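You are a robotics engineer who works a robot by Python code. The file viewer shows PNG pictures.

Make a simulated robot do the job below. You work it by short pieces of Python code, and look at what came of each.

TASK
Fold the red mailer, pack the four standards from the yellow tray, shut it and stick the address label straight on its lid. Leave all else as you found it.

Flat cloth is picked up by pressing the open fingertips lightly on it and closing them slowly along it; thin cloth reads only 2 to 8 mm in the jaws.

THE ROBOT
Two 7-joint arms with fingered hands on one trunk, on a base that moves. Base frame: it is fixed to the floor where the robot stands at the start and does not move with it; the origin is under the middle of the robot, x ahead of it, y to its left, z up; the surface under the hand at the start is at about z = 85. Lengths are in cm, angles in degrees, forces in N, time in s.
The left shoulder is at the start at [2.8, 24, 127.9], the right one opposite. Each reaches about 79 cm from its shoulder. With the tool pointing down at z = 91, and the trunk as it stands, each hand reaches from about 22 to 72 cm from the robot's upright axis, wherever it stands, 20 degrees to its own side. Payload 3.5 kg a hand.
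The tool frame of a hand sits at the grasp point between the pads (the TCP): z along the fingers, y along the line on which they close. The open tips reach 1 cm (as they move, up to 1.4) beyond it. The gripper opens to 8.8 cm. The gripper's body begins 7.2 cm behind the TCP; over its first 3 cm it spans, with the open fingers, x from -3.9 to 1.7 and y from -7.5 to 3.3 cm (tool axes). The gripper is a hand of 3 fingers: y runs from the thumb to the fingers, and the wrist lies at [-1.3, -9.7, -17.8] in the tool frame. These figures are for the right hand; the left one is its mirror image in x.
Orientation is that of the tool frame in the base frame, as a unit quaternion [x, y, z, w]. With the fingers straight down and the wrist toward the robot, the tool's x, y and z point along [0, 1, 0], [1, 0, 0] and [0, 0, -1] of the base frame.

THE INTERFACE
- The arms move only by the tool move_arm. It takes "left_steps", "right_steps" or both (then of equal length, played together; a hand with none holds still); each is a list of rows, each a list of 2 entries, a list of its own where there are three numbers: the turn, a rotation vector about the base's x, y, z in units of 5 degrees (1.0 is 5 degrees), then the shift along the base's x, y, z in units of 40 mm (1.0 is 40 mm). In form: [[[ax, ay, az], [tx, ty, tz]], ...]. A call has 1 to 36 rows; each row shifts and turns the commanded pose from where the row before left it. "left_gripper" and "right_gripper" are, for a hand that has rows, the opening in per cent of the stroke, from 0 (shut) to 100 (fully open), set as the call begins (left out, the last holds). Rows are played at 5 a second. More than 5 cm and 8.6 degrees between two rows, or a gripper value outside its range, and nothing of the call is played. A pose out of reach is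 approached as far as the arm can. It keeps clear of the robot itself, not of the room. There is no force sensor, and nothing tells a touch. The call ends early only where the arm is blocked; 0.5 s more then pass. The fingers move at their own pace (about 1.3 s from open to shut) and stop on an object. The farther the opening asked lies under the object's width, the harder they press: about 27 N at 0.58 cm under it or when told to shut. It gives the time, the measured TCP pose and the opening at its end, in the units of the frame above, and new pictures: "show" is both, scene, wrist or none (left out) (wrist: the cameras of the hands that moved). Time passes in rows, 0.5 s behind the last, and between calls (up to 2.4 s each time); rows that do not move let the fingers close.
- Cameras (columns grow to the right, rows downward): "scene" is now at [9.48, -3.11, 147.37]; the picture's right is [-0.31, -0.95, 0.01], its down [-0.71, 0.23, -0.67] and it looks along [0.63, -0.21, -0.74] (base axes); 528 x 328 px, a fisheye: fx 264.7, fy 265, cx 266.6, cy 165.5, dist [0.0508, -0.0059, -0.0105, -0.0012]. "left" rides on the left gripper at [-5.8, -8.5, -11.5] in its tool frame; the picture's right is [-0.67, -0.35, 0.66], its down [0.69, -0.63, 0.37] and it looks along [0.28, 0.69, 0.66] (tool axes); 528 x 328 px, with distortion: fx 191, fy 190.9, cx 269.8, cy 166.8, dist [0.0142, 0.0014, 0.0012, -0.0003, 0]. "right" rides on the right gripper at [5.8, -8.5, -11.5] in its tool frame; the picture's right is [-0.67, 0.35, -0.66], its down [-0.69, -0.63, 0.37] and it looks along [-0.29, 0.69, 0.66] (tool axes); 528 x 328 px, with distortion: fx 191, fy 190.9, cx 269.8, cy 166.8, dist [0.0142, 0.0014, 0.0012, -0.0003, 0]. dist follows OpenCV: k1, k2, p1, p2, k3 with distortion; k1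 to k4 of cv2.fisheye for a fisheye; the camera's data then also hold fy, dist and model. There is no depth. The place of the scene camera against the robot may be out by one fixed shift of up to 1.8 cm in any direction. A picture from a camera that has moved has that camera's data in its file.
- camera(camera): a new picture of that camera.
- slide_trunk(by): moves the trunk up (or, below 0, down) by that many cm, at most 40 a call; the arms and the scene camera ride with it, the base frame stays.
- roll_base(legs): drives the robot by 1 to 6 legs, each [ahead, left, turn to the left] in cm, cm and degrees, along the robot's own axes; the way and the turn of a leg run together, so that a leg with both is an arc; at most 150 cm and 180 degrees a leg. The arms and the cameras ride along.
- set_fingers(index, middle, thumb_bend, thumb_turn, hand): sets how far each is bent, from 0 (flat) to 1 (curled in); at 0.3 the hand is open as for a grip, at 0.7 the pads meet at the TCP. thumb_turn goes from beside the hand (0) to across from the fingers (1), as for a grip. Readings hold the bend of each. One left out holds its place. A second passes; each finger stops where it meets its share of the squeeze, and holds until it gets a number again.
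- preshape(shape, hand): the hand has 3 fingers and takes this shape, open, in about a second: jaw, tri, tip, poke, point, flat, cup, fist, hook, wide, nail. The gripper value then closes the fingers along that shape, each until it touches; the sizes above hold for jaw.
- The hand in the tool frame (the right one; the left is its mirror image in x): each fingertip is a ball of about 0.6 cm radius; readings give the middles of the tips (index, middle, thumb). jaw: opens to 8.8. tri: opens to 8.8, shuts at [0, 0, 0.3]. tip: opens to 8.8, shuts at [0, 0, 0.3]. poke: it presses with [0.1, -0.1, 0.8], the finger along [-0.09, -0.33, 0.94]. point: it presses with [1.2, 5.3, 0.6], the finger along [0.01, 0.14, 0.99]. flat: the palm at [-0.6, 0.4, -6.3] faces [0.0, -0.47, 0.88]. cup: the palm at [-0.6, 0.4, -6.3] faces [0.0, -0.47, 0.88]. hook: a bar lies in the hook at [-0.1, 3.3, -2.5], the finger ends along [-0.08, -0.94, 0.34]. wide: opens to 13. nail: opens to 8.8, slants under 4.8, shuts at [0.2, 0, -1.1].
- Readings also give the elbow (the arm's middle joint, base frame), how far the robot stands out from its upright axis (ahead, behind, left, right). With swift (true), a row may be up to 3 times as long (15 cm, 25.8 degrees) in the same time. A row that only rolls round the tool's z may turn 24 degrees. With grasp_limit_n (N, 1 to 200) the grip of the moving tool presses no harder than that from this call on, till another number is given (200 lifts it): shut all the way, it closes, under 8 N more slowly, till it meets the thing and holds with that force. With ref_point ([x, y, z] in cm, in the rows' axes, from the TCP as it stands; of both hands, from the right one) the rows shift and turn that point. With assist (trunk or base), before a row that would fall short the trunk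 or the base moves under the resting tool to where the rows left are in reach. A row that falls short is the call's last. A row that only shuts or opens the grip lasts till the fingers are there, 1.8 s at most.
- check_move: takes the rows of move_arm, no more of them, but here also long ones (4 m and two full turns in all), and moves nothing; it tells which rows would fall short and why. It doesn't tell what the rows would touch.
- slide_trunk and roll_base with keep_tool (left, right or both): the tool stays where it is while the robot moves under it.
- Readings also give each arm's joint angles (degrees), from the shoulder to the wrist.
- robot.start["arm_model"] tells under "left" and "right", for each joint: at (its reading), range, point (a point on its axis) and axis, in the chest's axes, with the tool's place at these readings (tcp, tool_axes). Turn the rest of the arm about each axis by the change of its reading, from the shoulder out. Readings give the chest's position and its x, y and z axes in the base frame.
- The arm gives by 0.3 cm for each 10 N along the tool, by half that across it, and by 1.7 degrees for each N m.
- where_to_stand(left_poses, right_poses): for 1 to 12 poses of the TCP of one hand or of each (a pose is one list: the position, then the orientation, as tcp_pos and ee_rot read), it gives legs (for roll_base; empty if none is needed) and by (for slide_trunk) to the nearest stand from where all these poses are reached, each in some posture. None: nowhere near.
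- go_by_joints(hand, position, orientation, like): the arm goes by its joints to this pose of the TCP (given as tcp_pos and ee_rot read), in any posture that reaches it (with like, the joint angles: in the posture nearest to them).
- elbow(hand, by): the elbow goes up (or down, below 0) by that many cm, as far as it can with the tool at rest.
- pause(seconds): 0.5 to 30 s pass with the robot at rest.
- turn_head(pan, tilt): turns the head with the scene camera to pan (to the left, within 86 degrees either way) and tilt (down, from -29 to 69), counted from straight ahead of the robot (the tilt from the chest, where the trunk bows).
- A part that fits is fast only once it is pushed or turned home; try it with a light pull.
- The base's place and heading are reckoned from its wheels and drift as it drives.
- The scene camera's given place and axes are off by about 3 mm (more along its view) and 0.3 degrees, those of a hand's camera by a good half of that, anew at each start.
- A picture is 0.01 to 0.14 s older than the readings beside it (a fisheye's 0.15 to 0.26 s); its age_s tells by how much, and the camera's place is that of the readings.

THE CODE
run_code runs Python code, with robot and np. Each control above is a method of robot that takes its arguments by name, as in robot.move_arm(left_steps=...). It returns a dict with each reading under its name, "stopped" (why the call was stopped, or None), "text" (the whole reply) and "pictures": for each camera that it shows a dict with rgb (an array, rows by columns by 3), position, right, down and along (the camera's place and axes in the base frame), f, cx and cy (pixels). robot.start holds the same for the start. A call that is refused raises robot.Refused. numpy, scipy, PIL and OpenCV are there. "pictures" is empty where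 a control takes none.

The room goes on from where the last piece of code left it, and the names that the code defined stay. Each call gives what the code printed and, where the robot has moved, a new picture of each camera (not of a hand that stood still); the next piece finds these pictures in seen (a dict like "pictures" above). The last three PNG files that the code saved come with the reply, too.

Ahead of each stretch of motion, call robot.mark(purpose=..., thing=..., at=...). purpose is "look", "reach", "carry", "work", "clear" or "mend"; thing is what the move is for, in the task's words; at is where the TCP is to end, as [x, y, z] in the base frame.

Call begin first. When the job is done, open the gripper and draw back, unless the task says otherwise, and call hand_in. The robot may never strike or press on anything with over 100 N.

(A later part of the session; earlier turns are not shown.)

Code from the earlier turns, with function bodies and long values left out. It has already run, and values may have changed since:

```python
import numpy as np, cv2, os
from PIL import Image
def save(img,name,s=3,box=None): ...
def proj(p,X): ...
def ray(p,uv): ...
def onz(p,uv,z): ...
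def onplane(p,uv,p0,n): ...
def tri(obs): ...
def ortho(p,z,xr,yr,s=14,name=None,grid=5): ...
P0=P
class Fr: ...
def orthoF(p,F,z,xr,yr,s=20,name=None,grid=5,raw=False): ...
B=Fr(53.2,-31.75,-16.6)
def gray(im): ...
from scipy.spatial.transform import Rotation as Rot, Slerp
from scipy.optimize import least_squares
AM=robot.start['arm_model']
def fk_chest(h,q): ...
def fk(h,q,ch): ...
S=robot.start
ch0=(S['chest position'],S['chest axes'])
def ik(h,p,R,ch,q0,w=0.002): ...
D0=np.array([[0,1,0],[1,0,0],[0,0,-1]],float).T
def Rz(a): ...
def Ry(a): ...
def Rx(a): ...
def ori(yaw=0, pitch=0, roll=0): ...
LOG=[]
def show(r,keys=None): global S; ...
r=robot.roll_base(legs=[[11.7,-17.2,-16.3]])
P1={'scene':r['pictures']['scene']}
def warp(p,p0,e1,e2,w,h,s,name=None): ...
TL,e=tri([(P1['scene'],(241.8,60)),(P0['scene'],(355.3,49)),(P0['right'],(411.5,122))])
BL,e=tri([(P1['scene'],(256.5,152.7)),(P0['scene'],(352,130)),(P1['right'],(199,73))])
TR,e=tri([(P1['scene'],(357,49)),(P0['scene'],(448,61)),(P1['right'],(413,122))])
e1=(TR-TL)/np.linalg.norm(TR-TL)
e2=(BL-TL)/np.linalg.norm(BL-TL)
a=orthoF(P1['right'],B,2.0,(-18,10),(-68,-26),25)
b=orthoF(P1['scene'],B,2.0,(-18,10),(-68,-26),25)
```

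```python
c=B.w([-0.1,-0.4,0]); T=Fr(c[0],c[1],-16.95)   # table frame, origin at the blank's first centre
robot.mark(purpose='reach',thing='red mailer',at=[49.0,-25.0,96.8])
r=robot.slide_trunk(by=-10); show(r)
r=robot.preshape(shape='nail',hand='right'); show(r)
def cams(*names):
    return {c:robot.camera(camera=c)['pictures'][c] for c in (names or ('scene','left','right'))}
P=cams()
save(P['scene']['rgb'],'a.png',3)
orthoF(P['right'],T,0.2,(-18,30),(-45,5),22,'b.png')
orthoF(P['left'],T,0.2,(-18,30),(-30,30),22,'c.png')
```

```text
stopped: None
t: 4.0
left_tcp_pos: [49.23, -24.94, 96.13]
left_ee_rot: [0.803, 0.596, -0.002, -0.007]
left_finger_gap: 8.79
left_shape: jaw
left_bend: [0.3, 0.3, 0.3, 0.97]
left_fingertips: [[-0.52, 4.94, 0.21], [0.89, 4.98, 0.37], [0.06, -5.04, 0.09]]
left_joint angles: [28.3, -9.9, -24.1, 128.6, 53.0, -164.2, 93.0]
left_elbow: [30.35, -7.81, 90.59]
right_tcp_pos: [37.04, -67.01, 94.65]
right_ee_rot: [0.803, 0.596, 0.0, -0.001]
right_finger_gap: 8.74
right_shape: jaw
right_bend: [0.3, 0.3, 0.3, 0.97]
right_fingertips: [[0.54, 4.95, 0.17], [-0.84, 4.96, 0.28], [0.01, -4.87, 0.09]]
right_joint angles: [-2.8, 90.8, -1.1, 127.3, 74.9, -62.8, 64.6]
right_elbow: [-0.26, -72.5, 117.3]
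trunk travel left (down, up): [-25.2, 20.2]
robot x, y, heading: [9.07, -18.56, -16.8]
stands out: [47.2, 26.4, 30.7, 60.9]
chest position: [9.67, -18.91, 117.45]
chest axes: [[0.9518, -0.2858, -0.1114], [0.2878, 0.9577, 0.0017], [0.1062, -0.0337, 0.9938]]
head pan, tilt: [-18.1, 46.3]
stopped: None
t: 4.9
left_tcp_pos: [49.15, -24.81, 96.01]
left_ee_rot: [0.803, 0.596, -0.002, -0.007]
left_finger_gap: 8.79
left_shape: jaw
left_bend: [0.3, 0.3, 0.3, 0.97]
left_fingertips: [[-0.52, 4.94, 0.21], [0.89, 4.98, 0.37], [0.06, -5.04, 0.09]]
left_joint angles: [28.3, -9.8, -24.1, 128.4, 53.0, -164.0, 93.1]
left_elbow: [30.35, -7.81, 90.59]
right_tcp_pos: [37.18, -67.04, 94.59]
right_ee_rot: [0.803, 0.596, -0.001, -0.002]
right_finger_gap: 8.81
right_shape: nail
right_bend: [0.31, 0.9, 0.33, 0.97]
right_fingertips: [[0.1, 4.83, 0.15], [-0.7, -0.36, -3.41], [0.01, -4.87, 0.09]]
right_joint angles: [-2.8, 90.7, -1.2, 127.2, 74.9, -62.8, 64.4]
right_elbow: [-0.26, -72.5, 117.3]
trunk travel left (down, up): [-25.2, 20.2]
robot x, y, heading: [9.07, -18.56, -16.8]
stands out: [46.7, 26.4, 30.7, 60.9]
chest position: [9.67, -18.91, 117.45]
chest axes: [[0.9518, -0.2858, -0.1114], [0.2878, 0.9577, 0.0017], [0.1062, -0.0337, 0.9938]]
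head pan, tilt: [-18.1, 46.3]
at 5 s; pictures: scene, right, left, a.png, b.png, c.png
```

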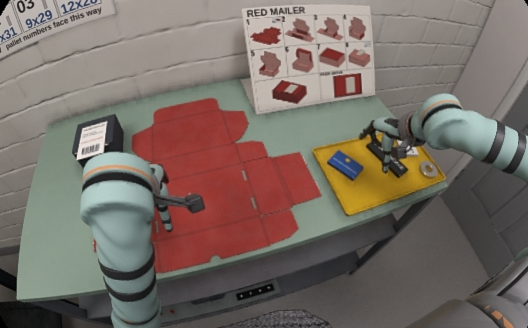

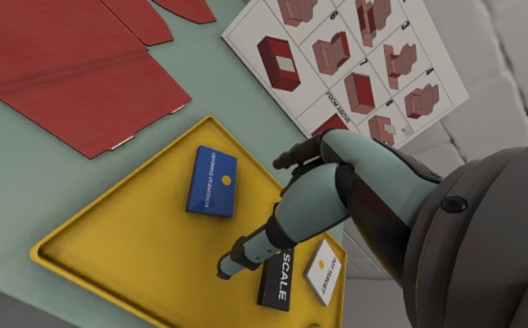

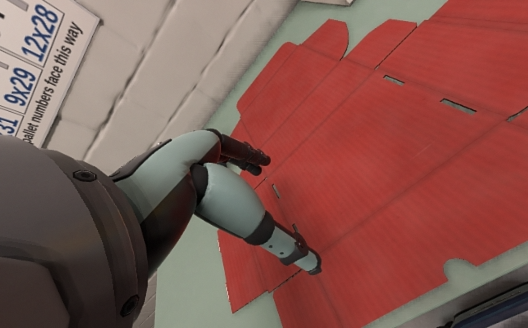

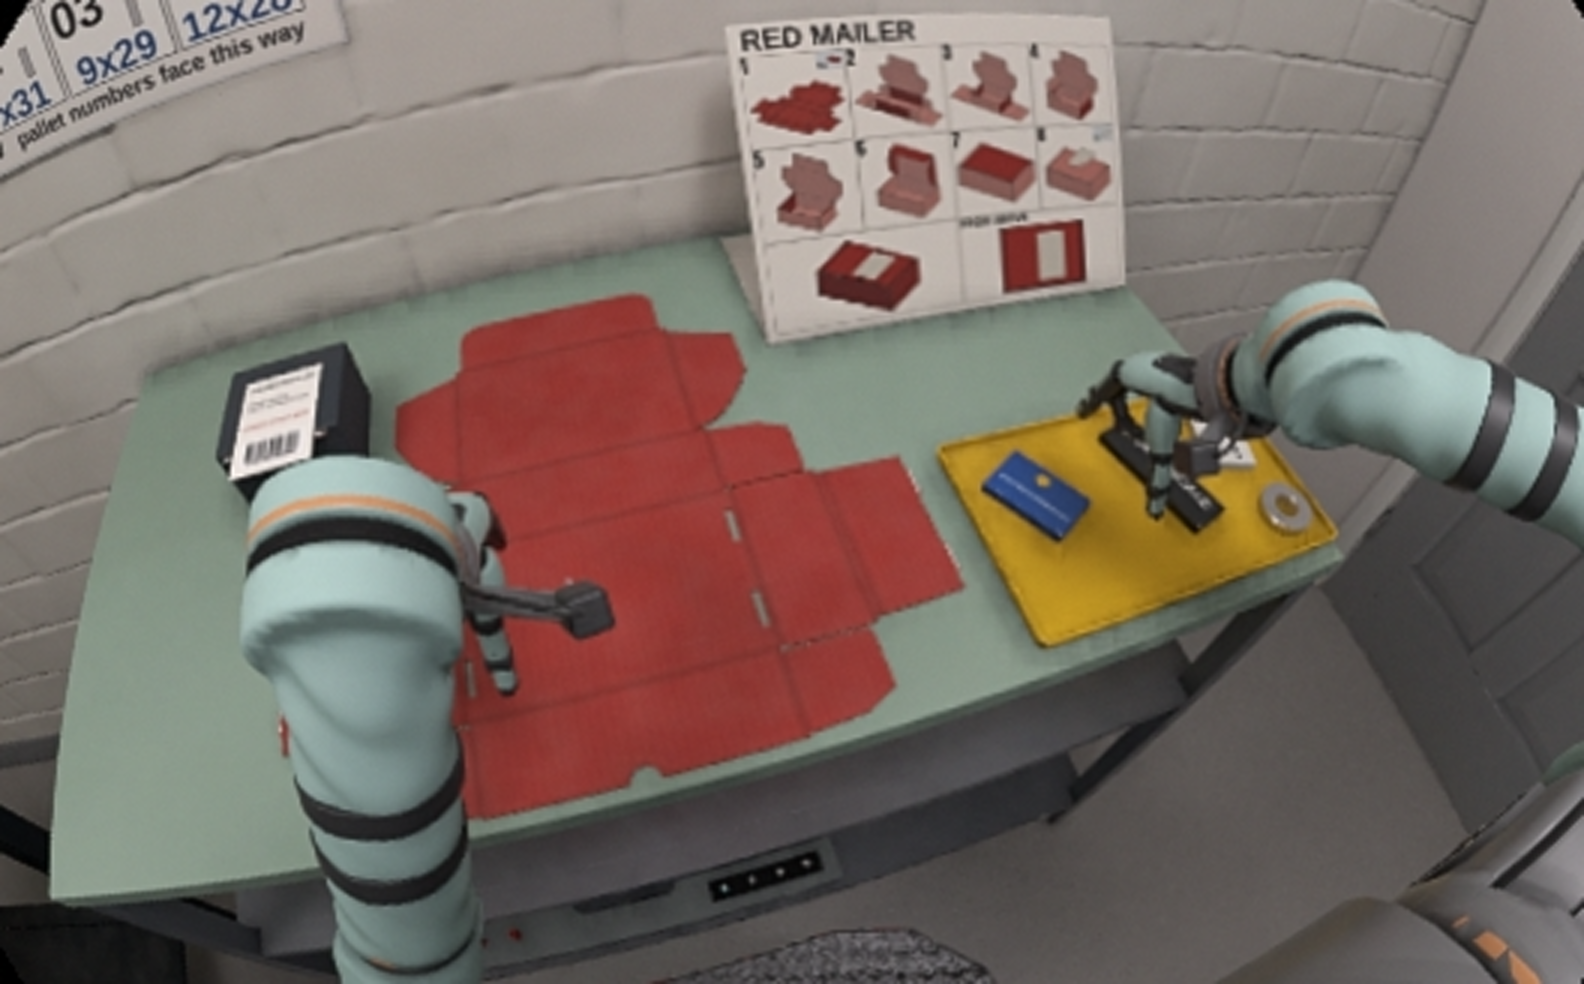

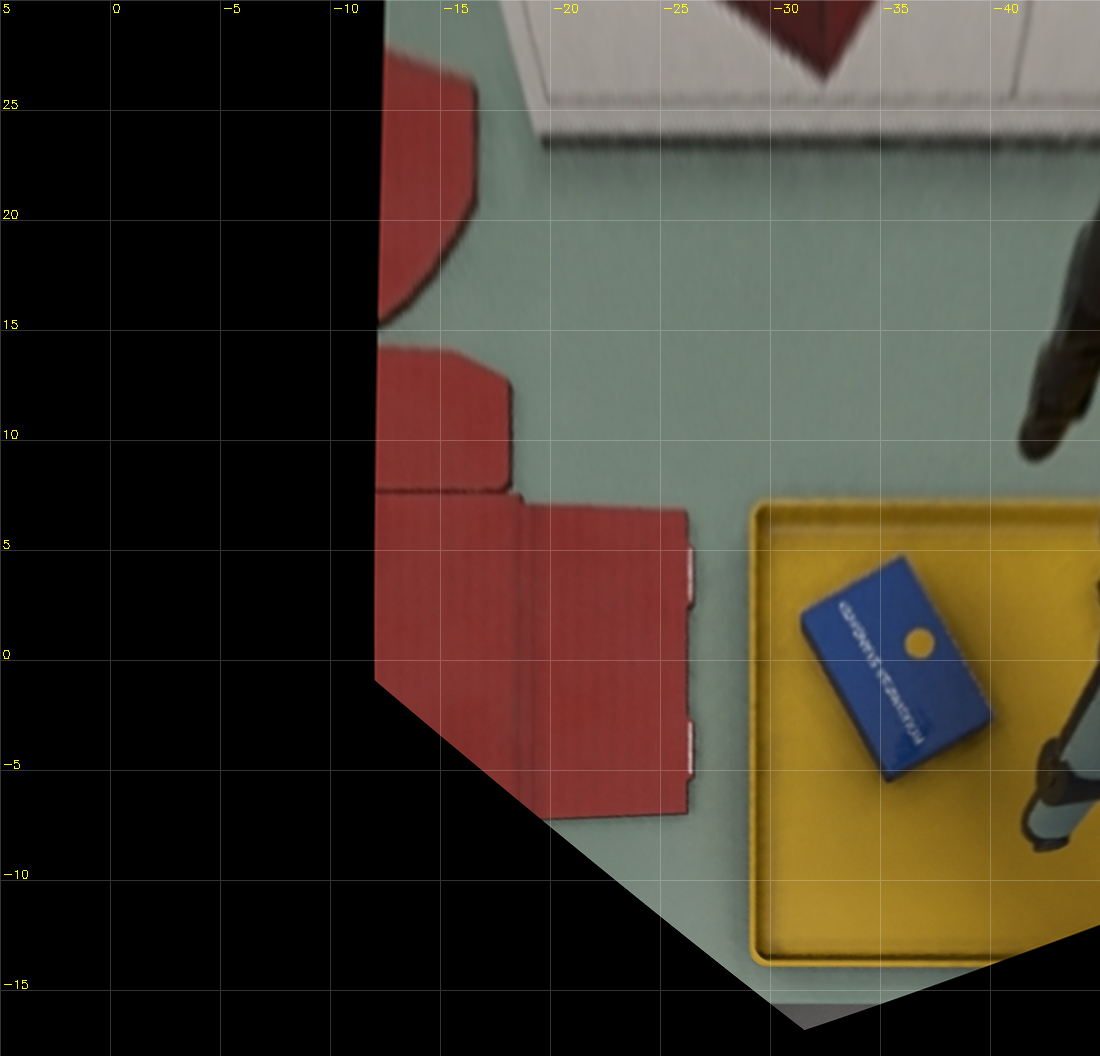

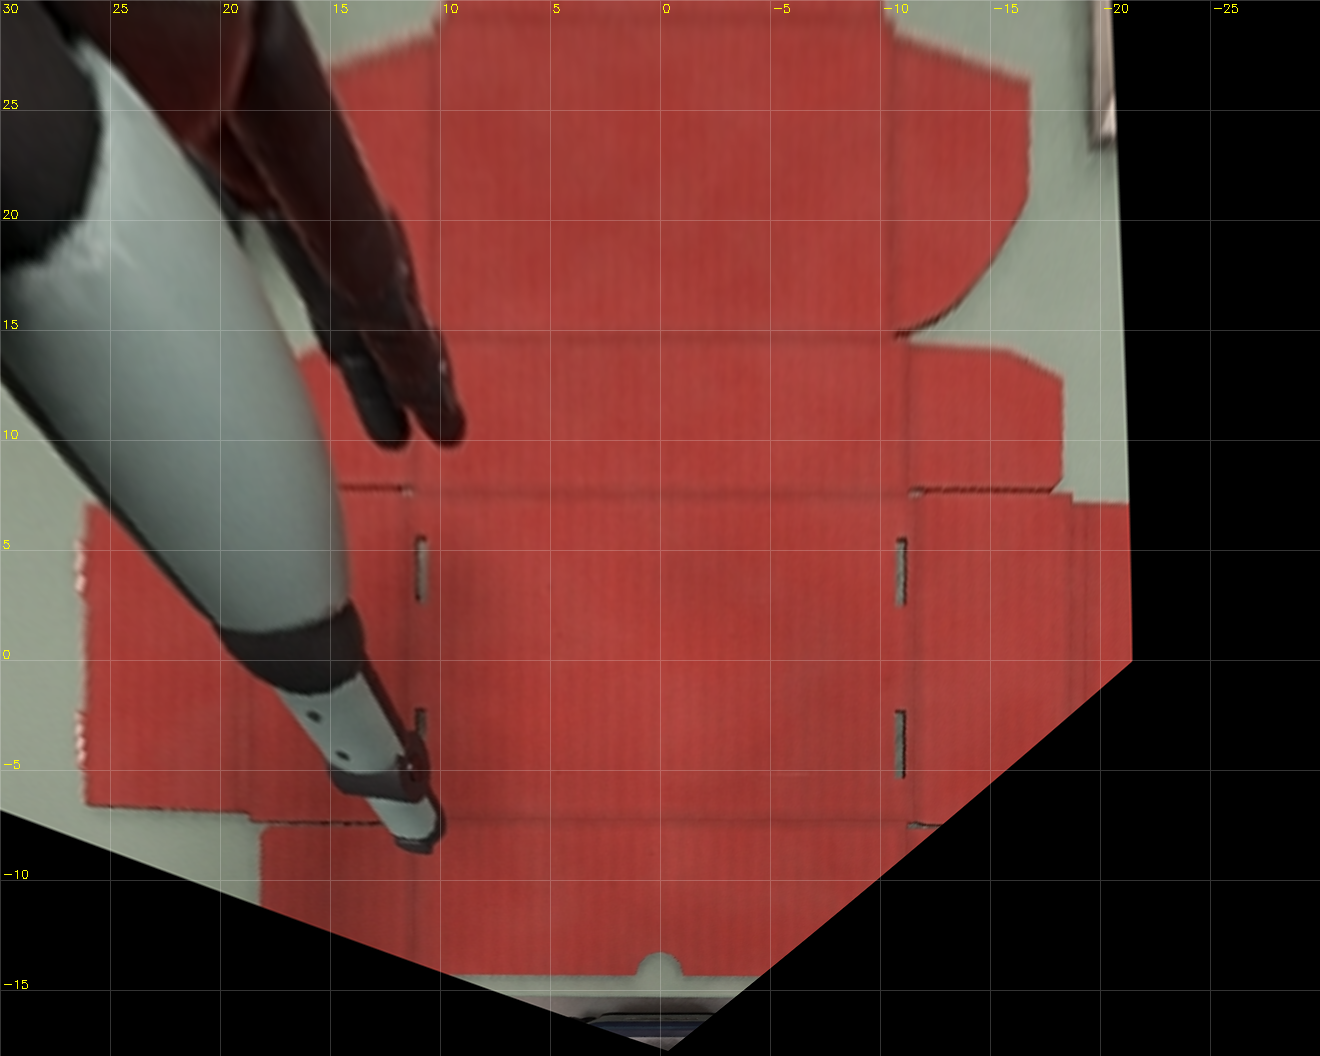

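```python
def pose(h,r=None):
    r=r or S
    return np.array(r[h+'_tcp_pos']),Rot.from_quat(r[h+'_ee_rot']).as_matrix()
def toolpt(h,p,uv,x):
    t,R=pose(h); X=onplane(p,uv,t+R[:,0]*x,R[:,0]); return np.round((X-t)@R,2)
save(P['right']['rgb'],'a.png',7,(200,110,400,300))
save(P['scene']['rgb'],'b.png',9,(350,85,480,185))
for n,uv,x in [('thumbtip',(226,268),0),('IP',(243,252),0),('MCP',(280,232),0),('base',(340,190),0),('idx tip',(278,162),0.1),('DIP',(288,156),0.3),('PIP',(300,150),0.5),('MCP',(328,143),1.0)]:
    print(n,toolpt('right',P['right'],uv,x))
t,R=pose('right')
for f in S['right_fingertips']: print(proj(P['right'],t+R@np.array(f)),proj(P['scene'],t+R@np.array(f)))
t,R=pose('left')
for f in S['left_fingertips']: print(proj(P['left'],t+R@np.array(f)),proj(P['scene'],t+R@np.array(f)))
r=robot.check_move(right_steps=[[[0,0,0],[0,0,0]]]); print(r.keys()); print(r['text'])
```

```text
thumbtip [-0.   -5.33 -0.03]
IP [-0.  -4.4 -1.1]
MCP [ 0.   -3.49 -3.89]
base [ 0.   -1.71 -7.28]
idx tip [0.1  5.06 0.15]
DIP [ 0.3   4.65 -1.56]
PIP [ 0.5   4.01 -3.36]
MCP [ 1.    1.58 -6.77]
[277.29501731 163.41792258] [361.78109908 135.77722086]
[296.28763783 198.94203349] [381.61341432 140.52735023]
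[228.70193323 260.49837142] [384.37441257 167.32321916]
[264.98306549 161.61396844] [167.97038914 178.69942431]
[256.59846251 171.68285892] [161.15326809 180.6576076 ]
[310.94401344 266.55931447] [170.26045654 225.18077662]
dict_keys(['stopped', 'text', 'every row is in reach', 'right fingertips at the last pose, as now bent (base frame)', 'pictures'])
every row is in reach
right fingertips at the last pose, as now bent (base frame): [[41.7, -68.3, 94.5], [36.5, -67.6, 98.2], [32.2, -65.6, 94.6]]
at 5 s; pictures: scene, a.png, b.png
```

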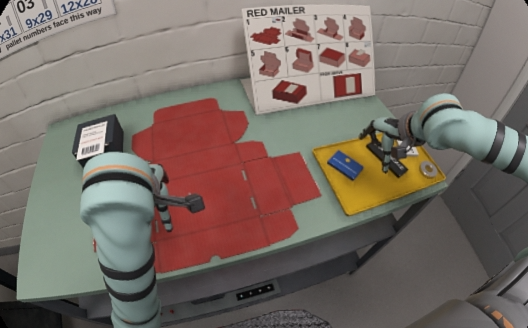

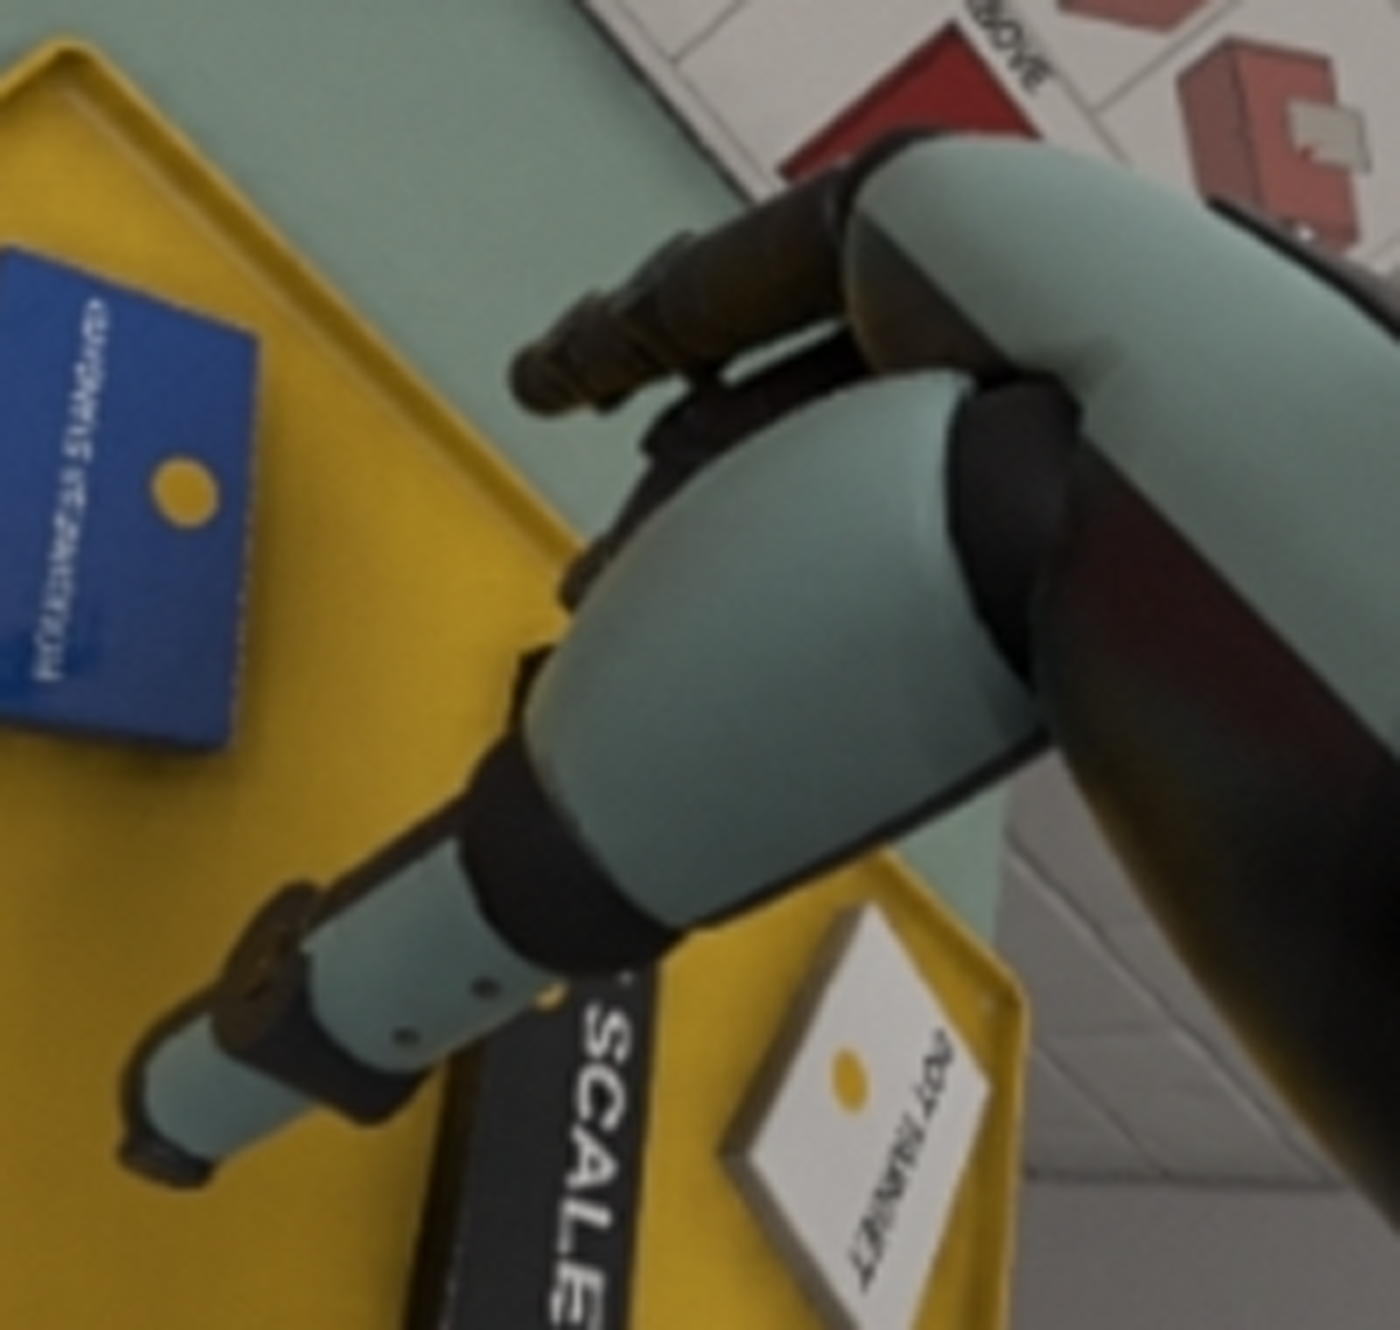

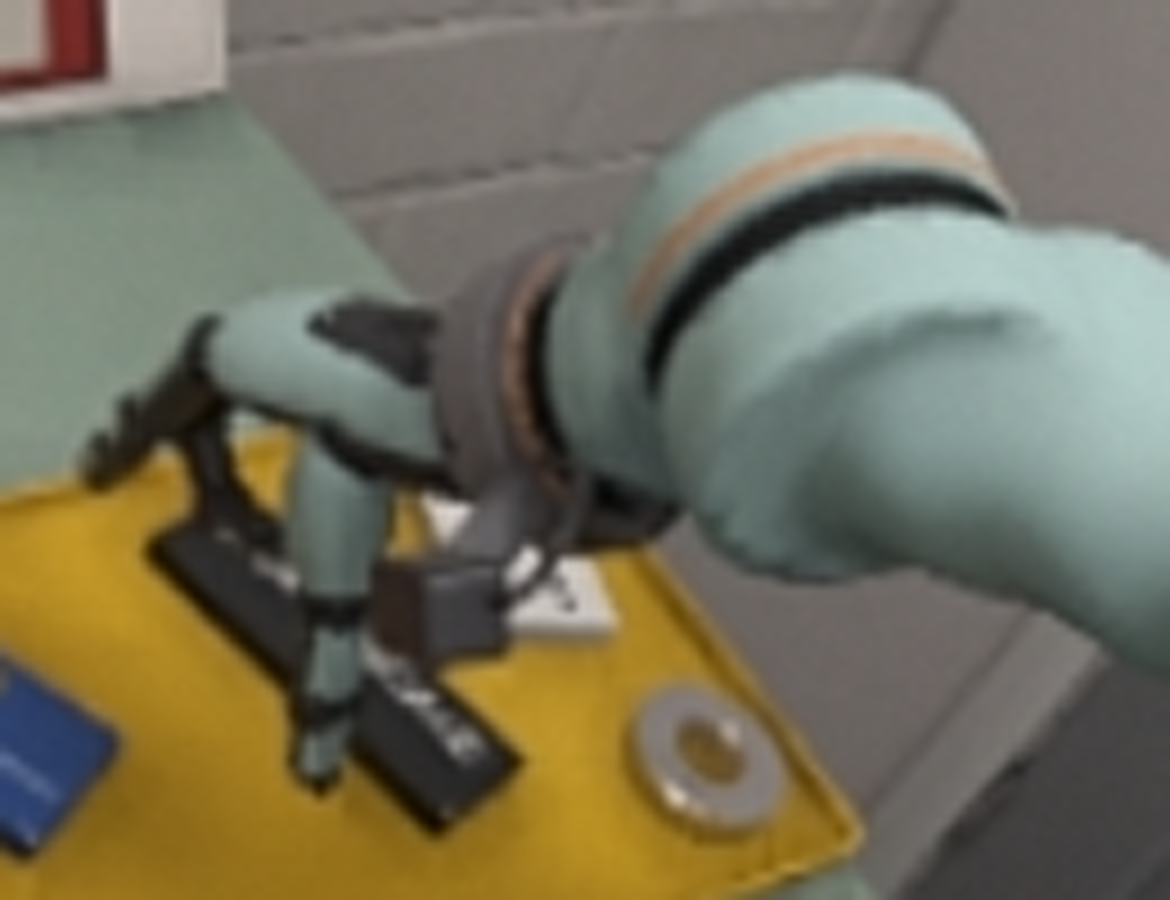

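```python
from scipy.interpolate import PchipInterpolator
np.set_printoptions(precision=2,suppress=True,linewidth=160)
def poseT(h,r=None):
    p,R=pose(h,r); return T.l(p),T.R.T@R
CMD={h:poseT(h) for h in ('left','right')}
def tipsT(h,r=None):
    r=r or S; p,R=poseT(h,r); return p+np.array(r[h+'_fingertips'])@R.T
def at(pt,R,off):  # TCP pose that puts tool point off at pt
    return (np.array(pt,float)-R@np.array(off,float),R)
def angd(R0,R1): return np.degrees(np.linalg.norm(Rot.from_matrix(R1@R0.T).as_rotvec()))
def path(start,wps,v=3.0,w=7.0,n=None,ease=True):
    W=[start]+[(np.array(p,float),R) for p,R in wps]
    d=[max(np.linalg.norm(b[0]-a[0])/v,angd(a[1],b[1])/w,1e-3) for a,b in zip(W,W[1:])]
    s=np.r_[0,np.cumsum(d)]
    if n is None: n=max(1,int(np.ceil(s[-1]*(1.15 if ease else 1))))
    t=np.arange(1,n+1)/n
    if ease: t=t-0.35*np.sin(2*np.pi*t)/(2*np.pi)
    t=np.clip(t*s[-1],0,s[-1])
    pp=PchipInterpolator(s,np.array([x[0] for x in W]))(t)
    RR=Slerp(s,Rot.from_matrix([x[1] for x in W]))(t).as_matrix()
    return list(zip(pp,RR))
def rows(start,poses):
    out=[]; p0,R0=start
    for p,R in poses:
        rv=np.degrees(Rot.from_matrix(R@R0.T).as_rotvec())
        out.append([list(map(float,T.R@rv/5)),list(map(float,T.R@(np.array(p)-p0)/4))]); p0,R0=np.array(p,float),R
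    return out
def subdiv(start,poses,others=None):
    return poses
def brief(r):
    print('t',r.get('t'),'stopped:',r['stopped'])
    for h in ('left','right'):
        p,R=poseT(h,r)
        print(h,'tcp',p,'err',p-CMD[h][0],'ang %.1f'%angd(R,CMD[h][1]),'gap',r[h+'_finger_gap'],'q',np.round(r[h+'_joint angles']))
        print('    tips',tipsT(h,r).round(2).tolist(),'bend',r[h+'_bend'])
def go(L=None,R=None,gl=None,gr=None,check=False,quiet=False,**kw):
    global S
    n=max(len(L or []),len(R or []))
    seq={}
    for h,x in (('left',L),('right',R)):
        if x: seq[h]=list(x)+[x[-1]]*(n-len(x))
    rr={h:rows(CMD[h],seq[h]) for h in seq}
    for h in rr:
        a=np.array(rr[h]); mt=np.linalg.norm(a[:,1],axis=1).max()*4; mr=np.linalg.norm(a[:,0],axis=1).max()*5
        if check: print(h,n,'rows; max step %.1f cm %.1f deg'%(mt,mr))
        assert mt<=5 and mr<=8.6,(h,mt,mr)
    if check:
        k=max(1,int(np.ceil(n/36)))
        idx=list(range(k-1,n,k)); 
        if idx[-1]!=n-1: idx[-1]=n-1
        r=robot.check_move(**{h+'_steps':rows(CMD[h],[seq[h][i] for i in idx]) for h in seq}); print(r['text']); return r
    for i in range(0,n,36):
        a={h+'_steps':rr[h][i:i+36] for h in rr}
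        if i==0:
            if gl is not None: a['left_gripper']=gl
            if gr is not None: a['right_gripper']=gr
        r=robot.move_arm(**a,**kw); S=r; LOG.append(r)
        for h in seq: CMD[h]=(np.array(seq[h][min(i+35,n-1)][0],float),seq[h][min(i+35,n-1)][1])
        if r['stopped']: print(r['text']); break
    if not quiet: brief(r)
    return r
def mark(purpose,thing,p): robot.mark(purpose=purpose,thing=thing,at=[round(float(x),1) for x in T.w(p)])
def simq(h,poses,step=2):
    q=np.array(S[h+'_joint angles']); ch=(S['chest position'],S['chest axes'])
    for i,(p,R) in enumerate(poses):
        q,e=ik(h,T.w(p),T.R@R,ch,q)
        if i%step==step-1 or i==len(poses)-1:
            pts=T.l(fk(h,q,ch)[2]); print(i,np.round(q),'err %.2f'%e,'elbow',np.round(pts[3]),'wrist',np.round(pts[5]))
print(CMD)
HL=ori(-45)
Lp=path(CMD['left'],[((1.0,5,6),ori(-35)),((1.5,5,2.2),HL)],v=2.0,w=5)
RF=ori(40,25)
Rp=path(CMD['right'],[((-12,-27,10),ori(25,12)),((-19.5,-10.5,5.0),RF)],v=3.2,w=6)
go(Lp,Rp,check=True)
simq('left',Lp,4); simq('right',Rp,4)
```

```text
{'left': (array([-5.8 ,  5.86, 11.01]), array([[-0.  ,  1.  , -0.01],
       [ 1.  ,  0.  ,  0.01],
       [ 0.01, -0.01, -1.  ]])), 'right': (array([ -4.94, -38.03,   9.59]), array([[-0.,  1., -0.],
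       [ 1.,  0.,  0.],
       [ 0., -0., -1.]]))}
left 13 rows; max step 1.4 cm 5.5 deg
right 13 rows; max step 3.2 cm 6.1 deg
right hand would fall short: row 6, 7, 8, 9, 10, 11, 12, 13 (row 6: joint 1, 4 at its end (1 is at the shoulder); short by 0.5 cm and 1.0 degrees; the last pose is in reach with the trunk moved by 5.0 cm; with assist the robot looks for a place from which the rows are in reach)
left fingertips at the last pose, as now bent (base frame): [[57.8, -32.3, 87.2], [59.0, -31.7, 87.1], [53.5, -23.3, 87.3]]
right fingertips at the last pose, as now bent (base frame): [[35.2, -34.6, 92.0], [29.8, -37.8, 93.2], [27.0, -38.2, 87.9]]
3 [  35.    4.  -24.  122.   60. -142.   78.] err 0.00 elbow [-24.  23.   7.] wrist [-11.   9.  28.]
7 [  36.   14.  -24.  113.   61. -113.   47.] err 0.00 elbow [-23.  28.   8.] wrist [-6. 12. 24.]
10 [  34.   15.  -24.  107.   63. -102.   30.] err 0.00 elbow [-24.  29.   7.] wrist [-4. 13. 20.]
3 [-16.  84.  10. 140.  66. -56.  56.] err 0.00 elbow [-43. -54.  29.] wrist [-20. -36.  26.]
7 [-66. 121.  34. 144. -19. -31. 126.] err 2.58 elbow [-33. -51.  42.] wrist [-24. -32.  22.]
11 [-66. 147.  26. 144. -37. -51. 158.] err 4.94 elbow [-22. -43.  43.] wrist [-24. -28.  19.]
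12 [-66. 147.  28. 144. -38. -47. 157.] err 5.96 elbow [-22. -43.  43.] wrist [-24. -27.  20.]
at 5 s; pictures: scene
```

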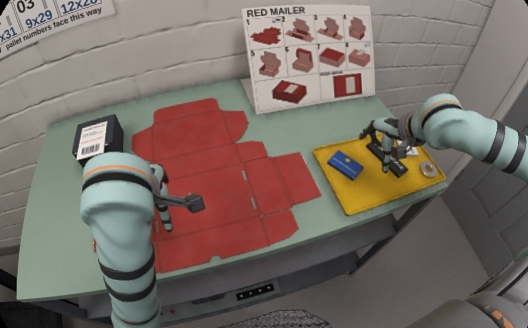

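```python
HL=ori(-50)
Lp=path(CMD['left'],[((0.5,6.5,6),ori(-38)),((1.5,6.5,2.0),HL)],v=2.0,w=5)
RF=ori(10,10)
Rp=path(CMD['right'],[((-5,-20,9.5),ori(8,0)),((-12.5,-3.5,4.0),RF)],v=3.2,w=6)
go(Lp,Rp,check=True)
simq('right',Rp,3)
```

```text
left 14 rows; max step 1.3 cm 5.6 deg
right 14 rows; max step 3.3 cm 1.9 deg
every row is in reach
left fingertips at the last pose, as now bent (base frame): [[57.8, -31.0, 87.0], [59.1, -30.5, 86.9], [54.4, -21.7, 87.1]]
right fingertips at the last pose, as now bent (base frame): [[44.7, -32.3, 89.8], [38.8, -32.4, 92.5], [35.0, -31.2, 88.2]]
2 [ 14.  83. -14. 133.  73. -77.  74.] err 0.00 elbow [-35. -53.  28.] wrist [-15. -34.  27.]
5 [ 32.  68. -29. 138.  73. -97.  88.] err 0.00 elbow [-29. -50.  23.] wrist [-14. -25.  27.]
8 [  41.   50.  -45.  141.   66. -117.  105.] err 0.00 elbow [-23. -43.  17.] wrist [-17. -16.  25.]
11 [  39.   35.  -58.  141.   53. -130.  116.] err 0.00 elbow [-22. -37.  12.] wrist [-22. -10.  22.]
13 [  38.   29.  -65.  139.   45. -133.  119.] err 0.00 elbow [-23. -34.   9.] wrist [-25.  -7.  20.]
at 5 s; pictures: scene
```

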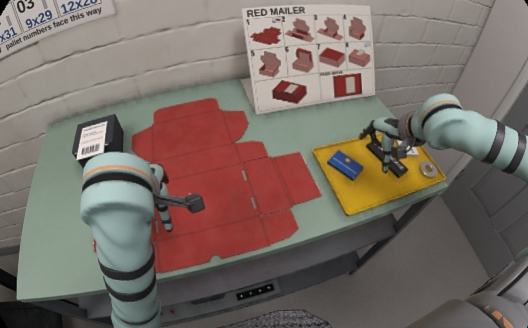

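```python
mark('reach','red mailer front wall',Rp[-1][0])
go(Lp,Rp,gl=25,gr=45)
P=cams()
save(P['scene']['rgb'],'a.png',3)
save(P['right']['rgb'],'b.png',7,(180,110,380,300))
orthoF(P['right'],T,0.15,(-18,10),(-20,20),30,'c.png')
```

```text
t 8.9 stopped: None
left tcp [1.5  6.43 2.19] err [ 0.   -0.07  0.19] ang 0.4 gap 2.09 q [ 35.  23. -27. 107.  69. -96.  26.]
    tips [[2.2, 4.79, 1.87], [3.29, 5.73, 1.92], [0.39, 7.69, 1.91]] bend [0.6, 0.6, 0.61, 1.0]
right tcp [-12.49  -3.64   4.08] err [ 0.01 -0.14  0.08] ang 0.3 gap 3.96 q [  38.   29.  -66.  139.   45. -133.  119.]
    tips [[-10.17, -3.22, 5.57], [-13.42, -4.61, 7.95], [-15.23, -4.04, 4.83]] bend [0.6, 0.93, 0.39, 1.0]
at 9 s; pictures: scene, right, left, a.png, b.png, c.png
```

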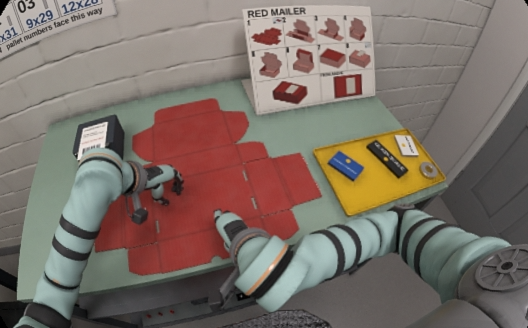

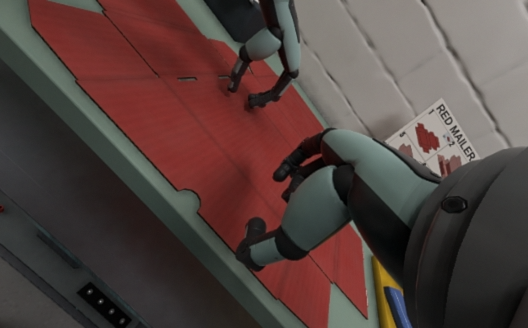

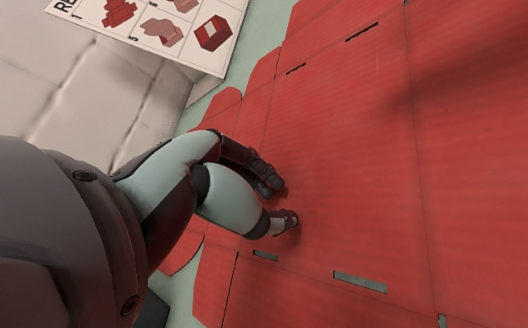

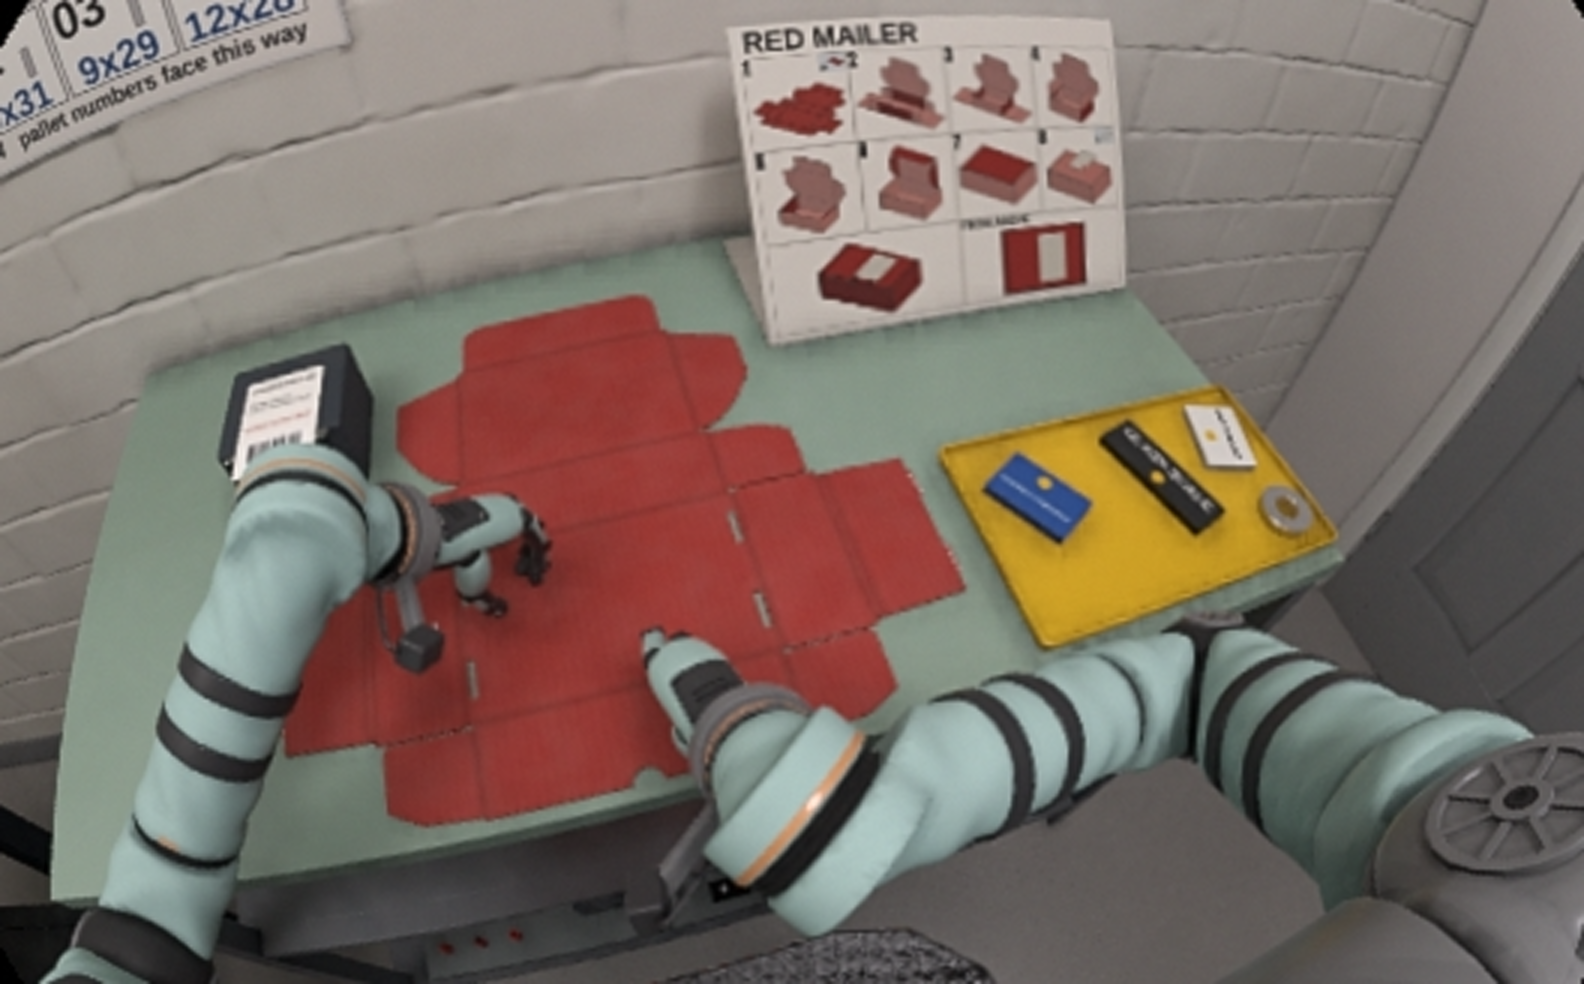

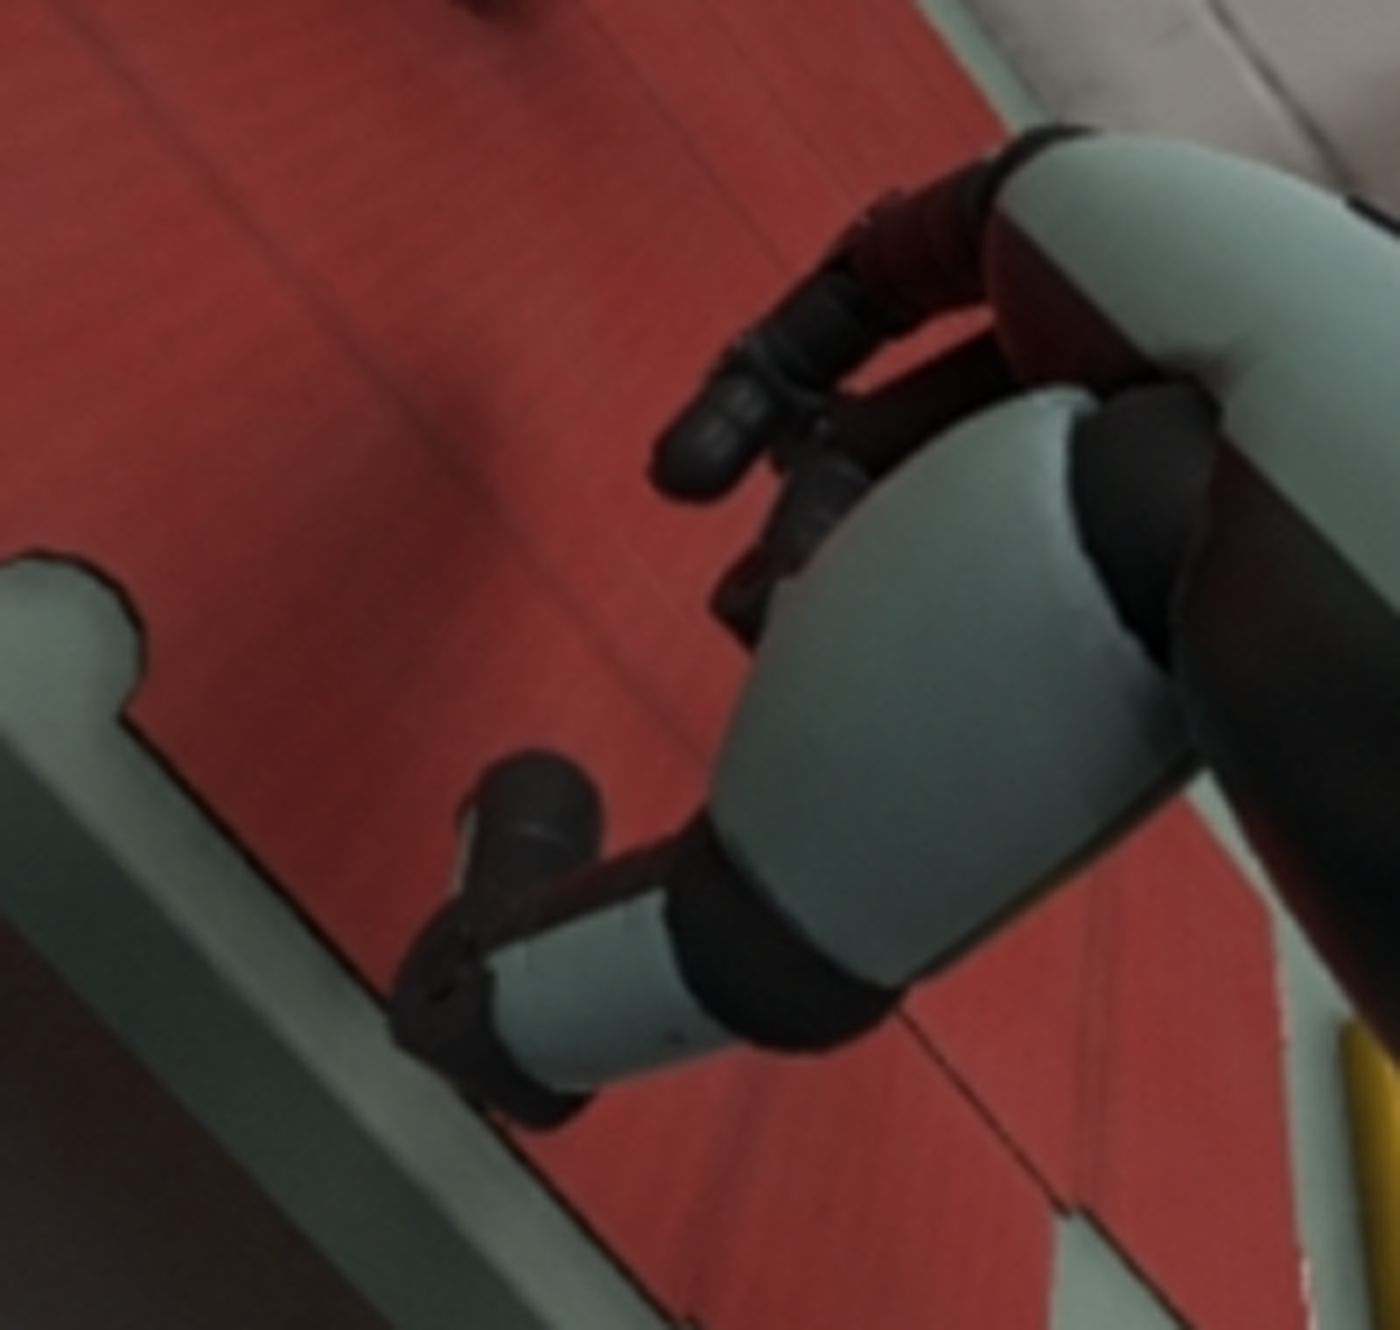

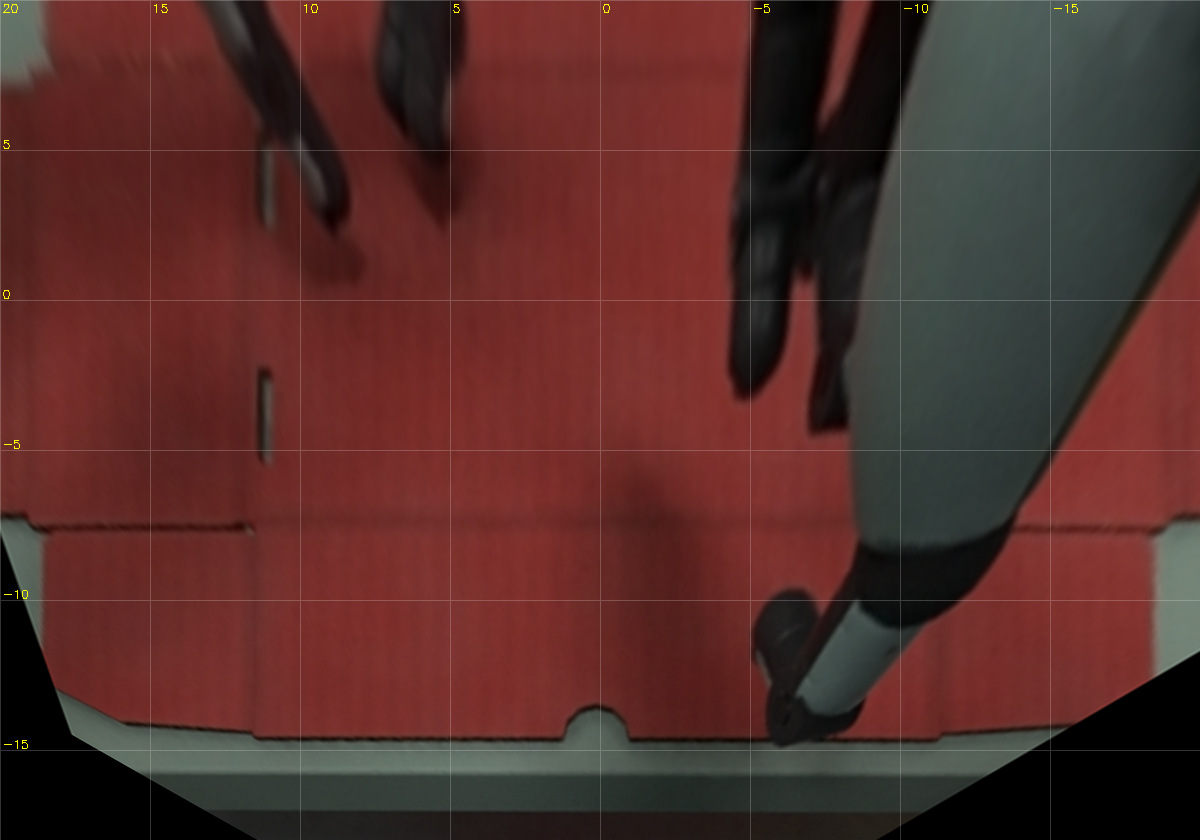

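```python
print(S['right_fingertips'])
t,R=pose('right')
for f in S['right_fingertips']: print(proj(P['right'],t+R@np.array(f)))
im=cv2.resize(P['right']['rgb'][195:285,215:315],None,fx=13,fy=13,interpolation=cv2.INTER_CUBIC)
im=np.clip((im/255.)**0.55*290,0,255).astype(np.uint8)
def dr(im,p,X,x0,y0,s,col=(255,255,0),r=3):
    uv=proj(p,X); cv2.circle(im,(int((uv[0]-x0+0.5)*s),int((uv[1]-y0+0.5)*s)),r,col,-1)
for y in np.arange(-6,-0.9,1):
    for z in np.arange(-4,1.1,1):
        X=t+R@np.array([0,y,z]); dr(im,P['right'],X,215,195,13,r=2)
        uv=proj(P['right'],X); cv2.putText(im,'%d,%d'%(y,z),(int((uv[0]-215+.5)*13)+4,int((uv[1]-195+.5)*13)),0,0.4,(255,255,0),1)
dr(im,P['right'],t+R@np.array(S['right_fingertips'][2]),215,195,13,(0,255,0),5)
Image.fromarray(im).save('a.png')
for n,uv,x in [('IP axis end',(243.5,251),0.75),('IP',(248,255),0),('MCP',(290,243),0)]:
    print(n,toolpt('right',P['right'],uv,x))
save(P['left']['rgb'],'b.png',10,(220,140,330,250))
```

```text
[[0.01, 2.58, -1.05], [-0.79, -0.38, -4.0], [0.08, -2.59, -1.23]]
[280.32 176.47]
[304.99 199.58]
[257.26 226.62]
IP axis end [ 0.75 -4.79 -2.19]
IP [-0.   -4.54 -1.52]
MCP [-0.   -4.13 -4.76]
at 9 s; pictures: a.png, b.png
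```

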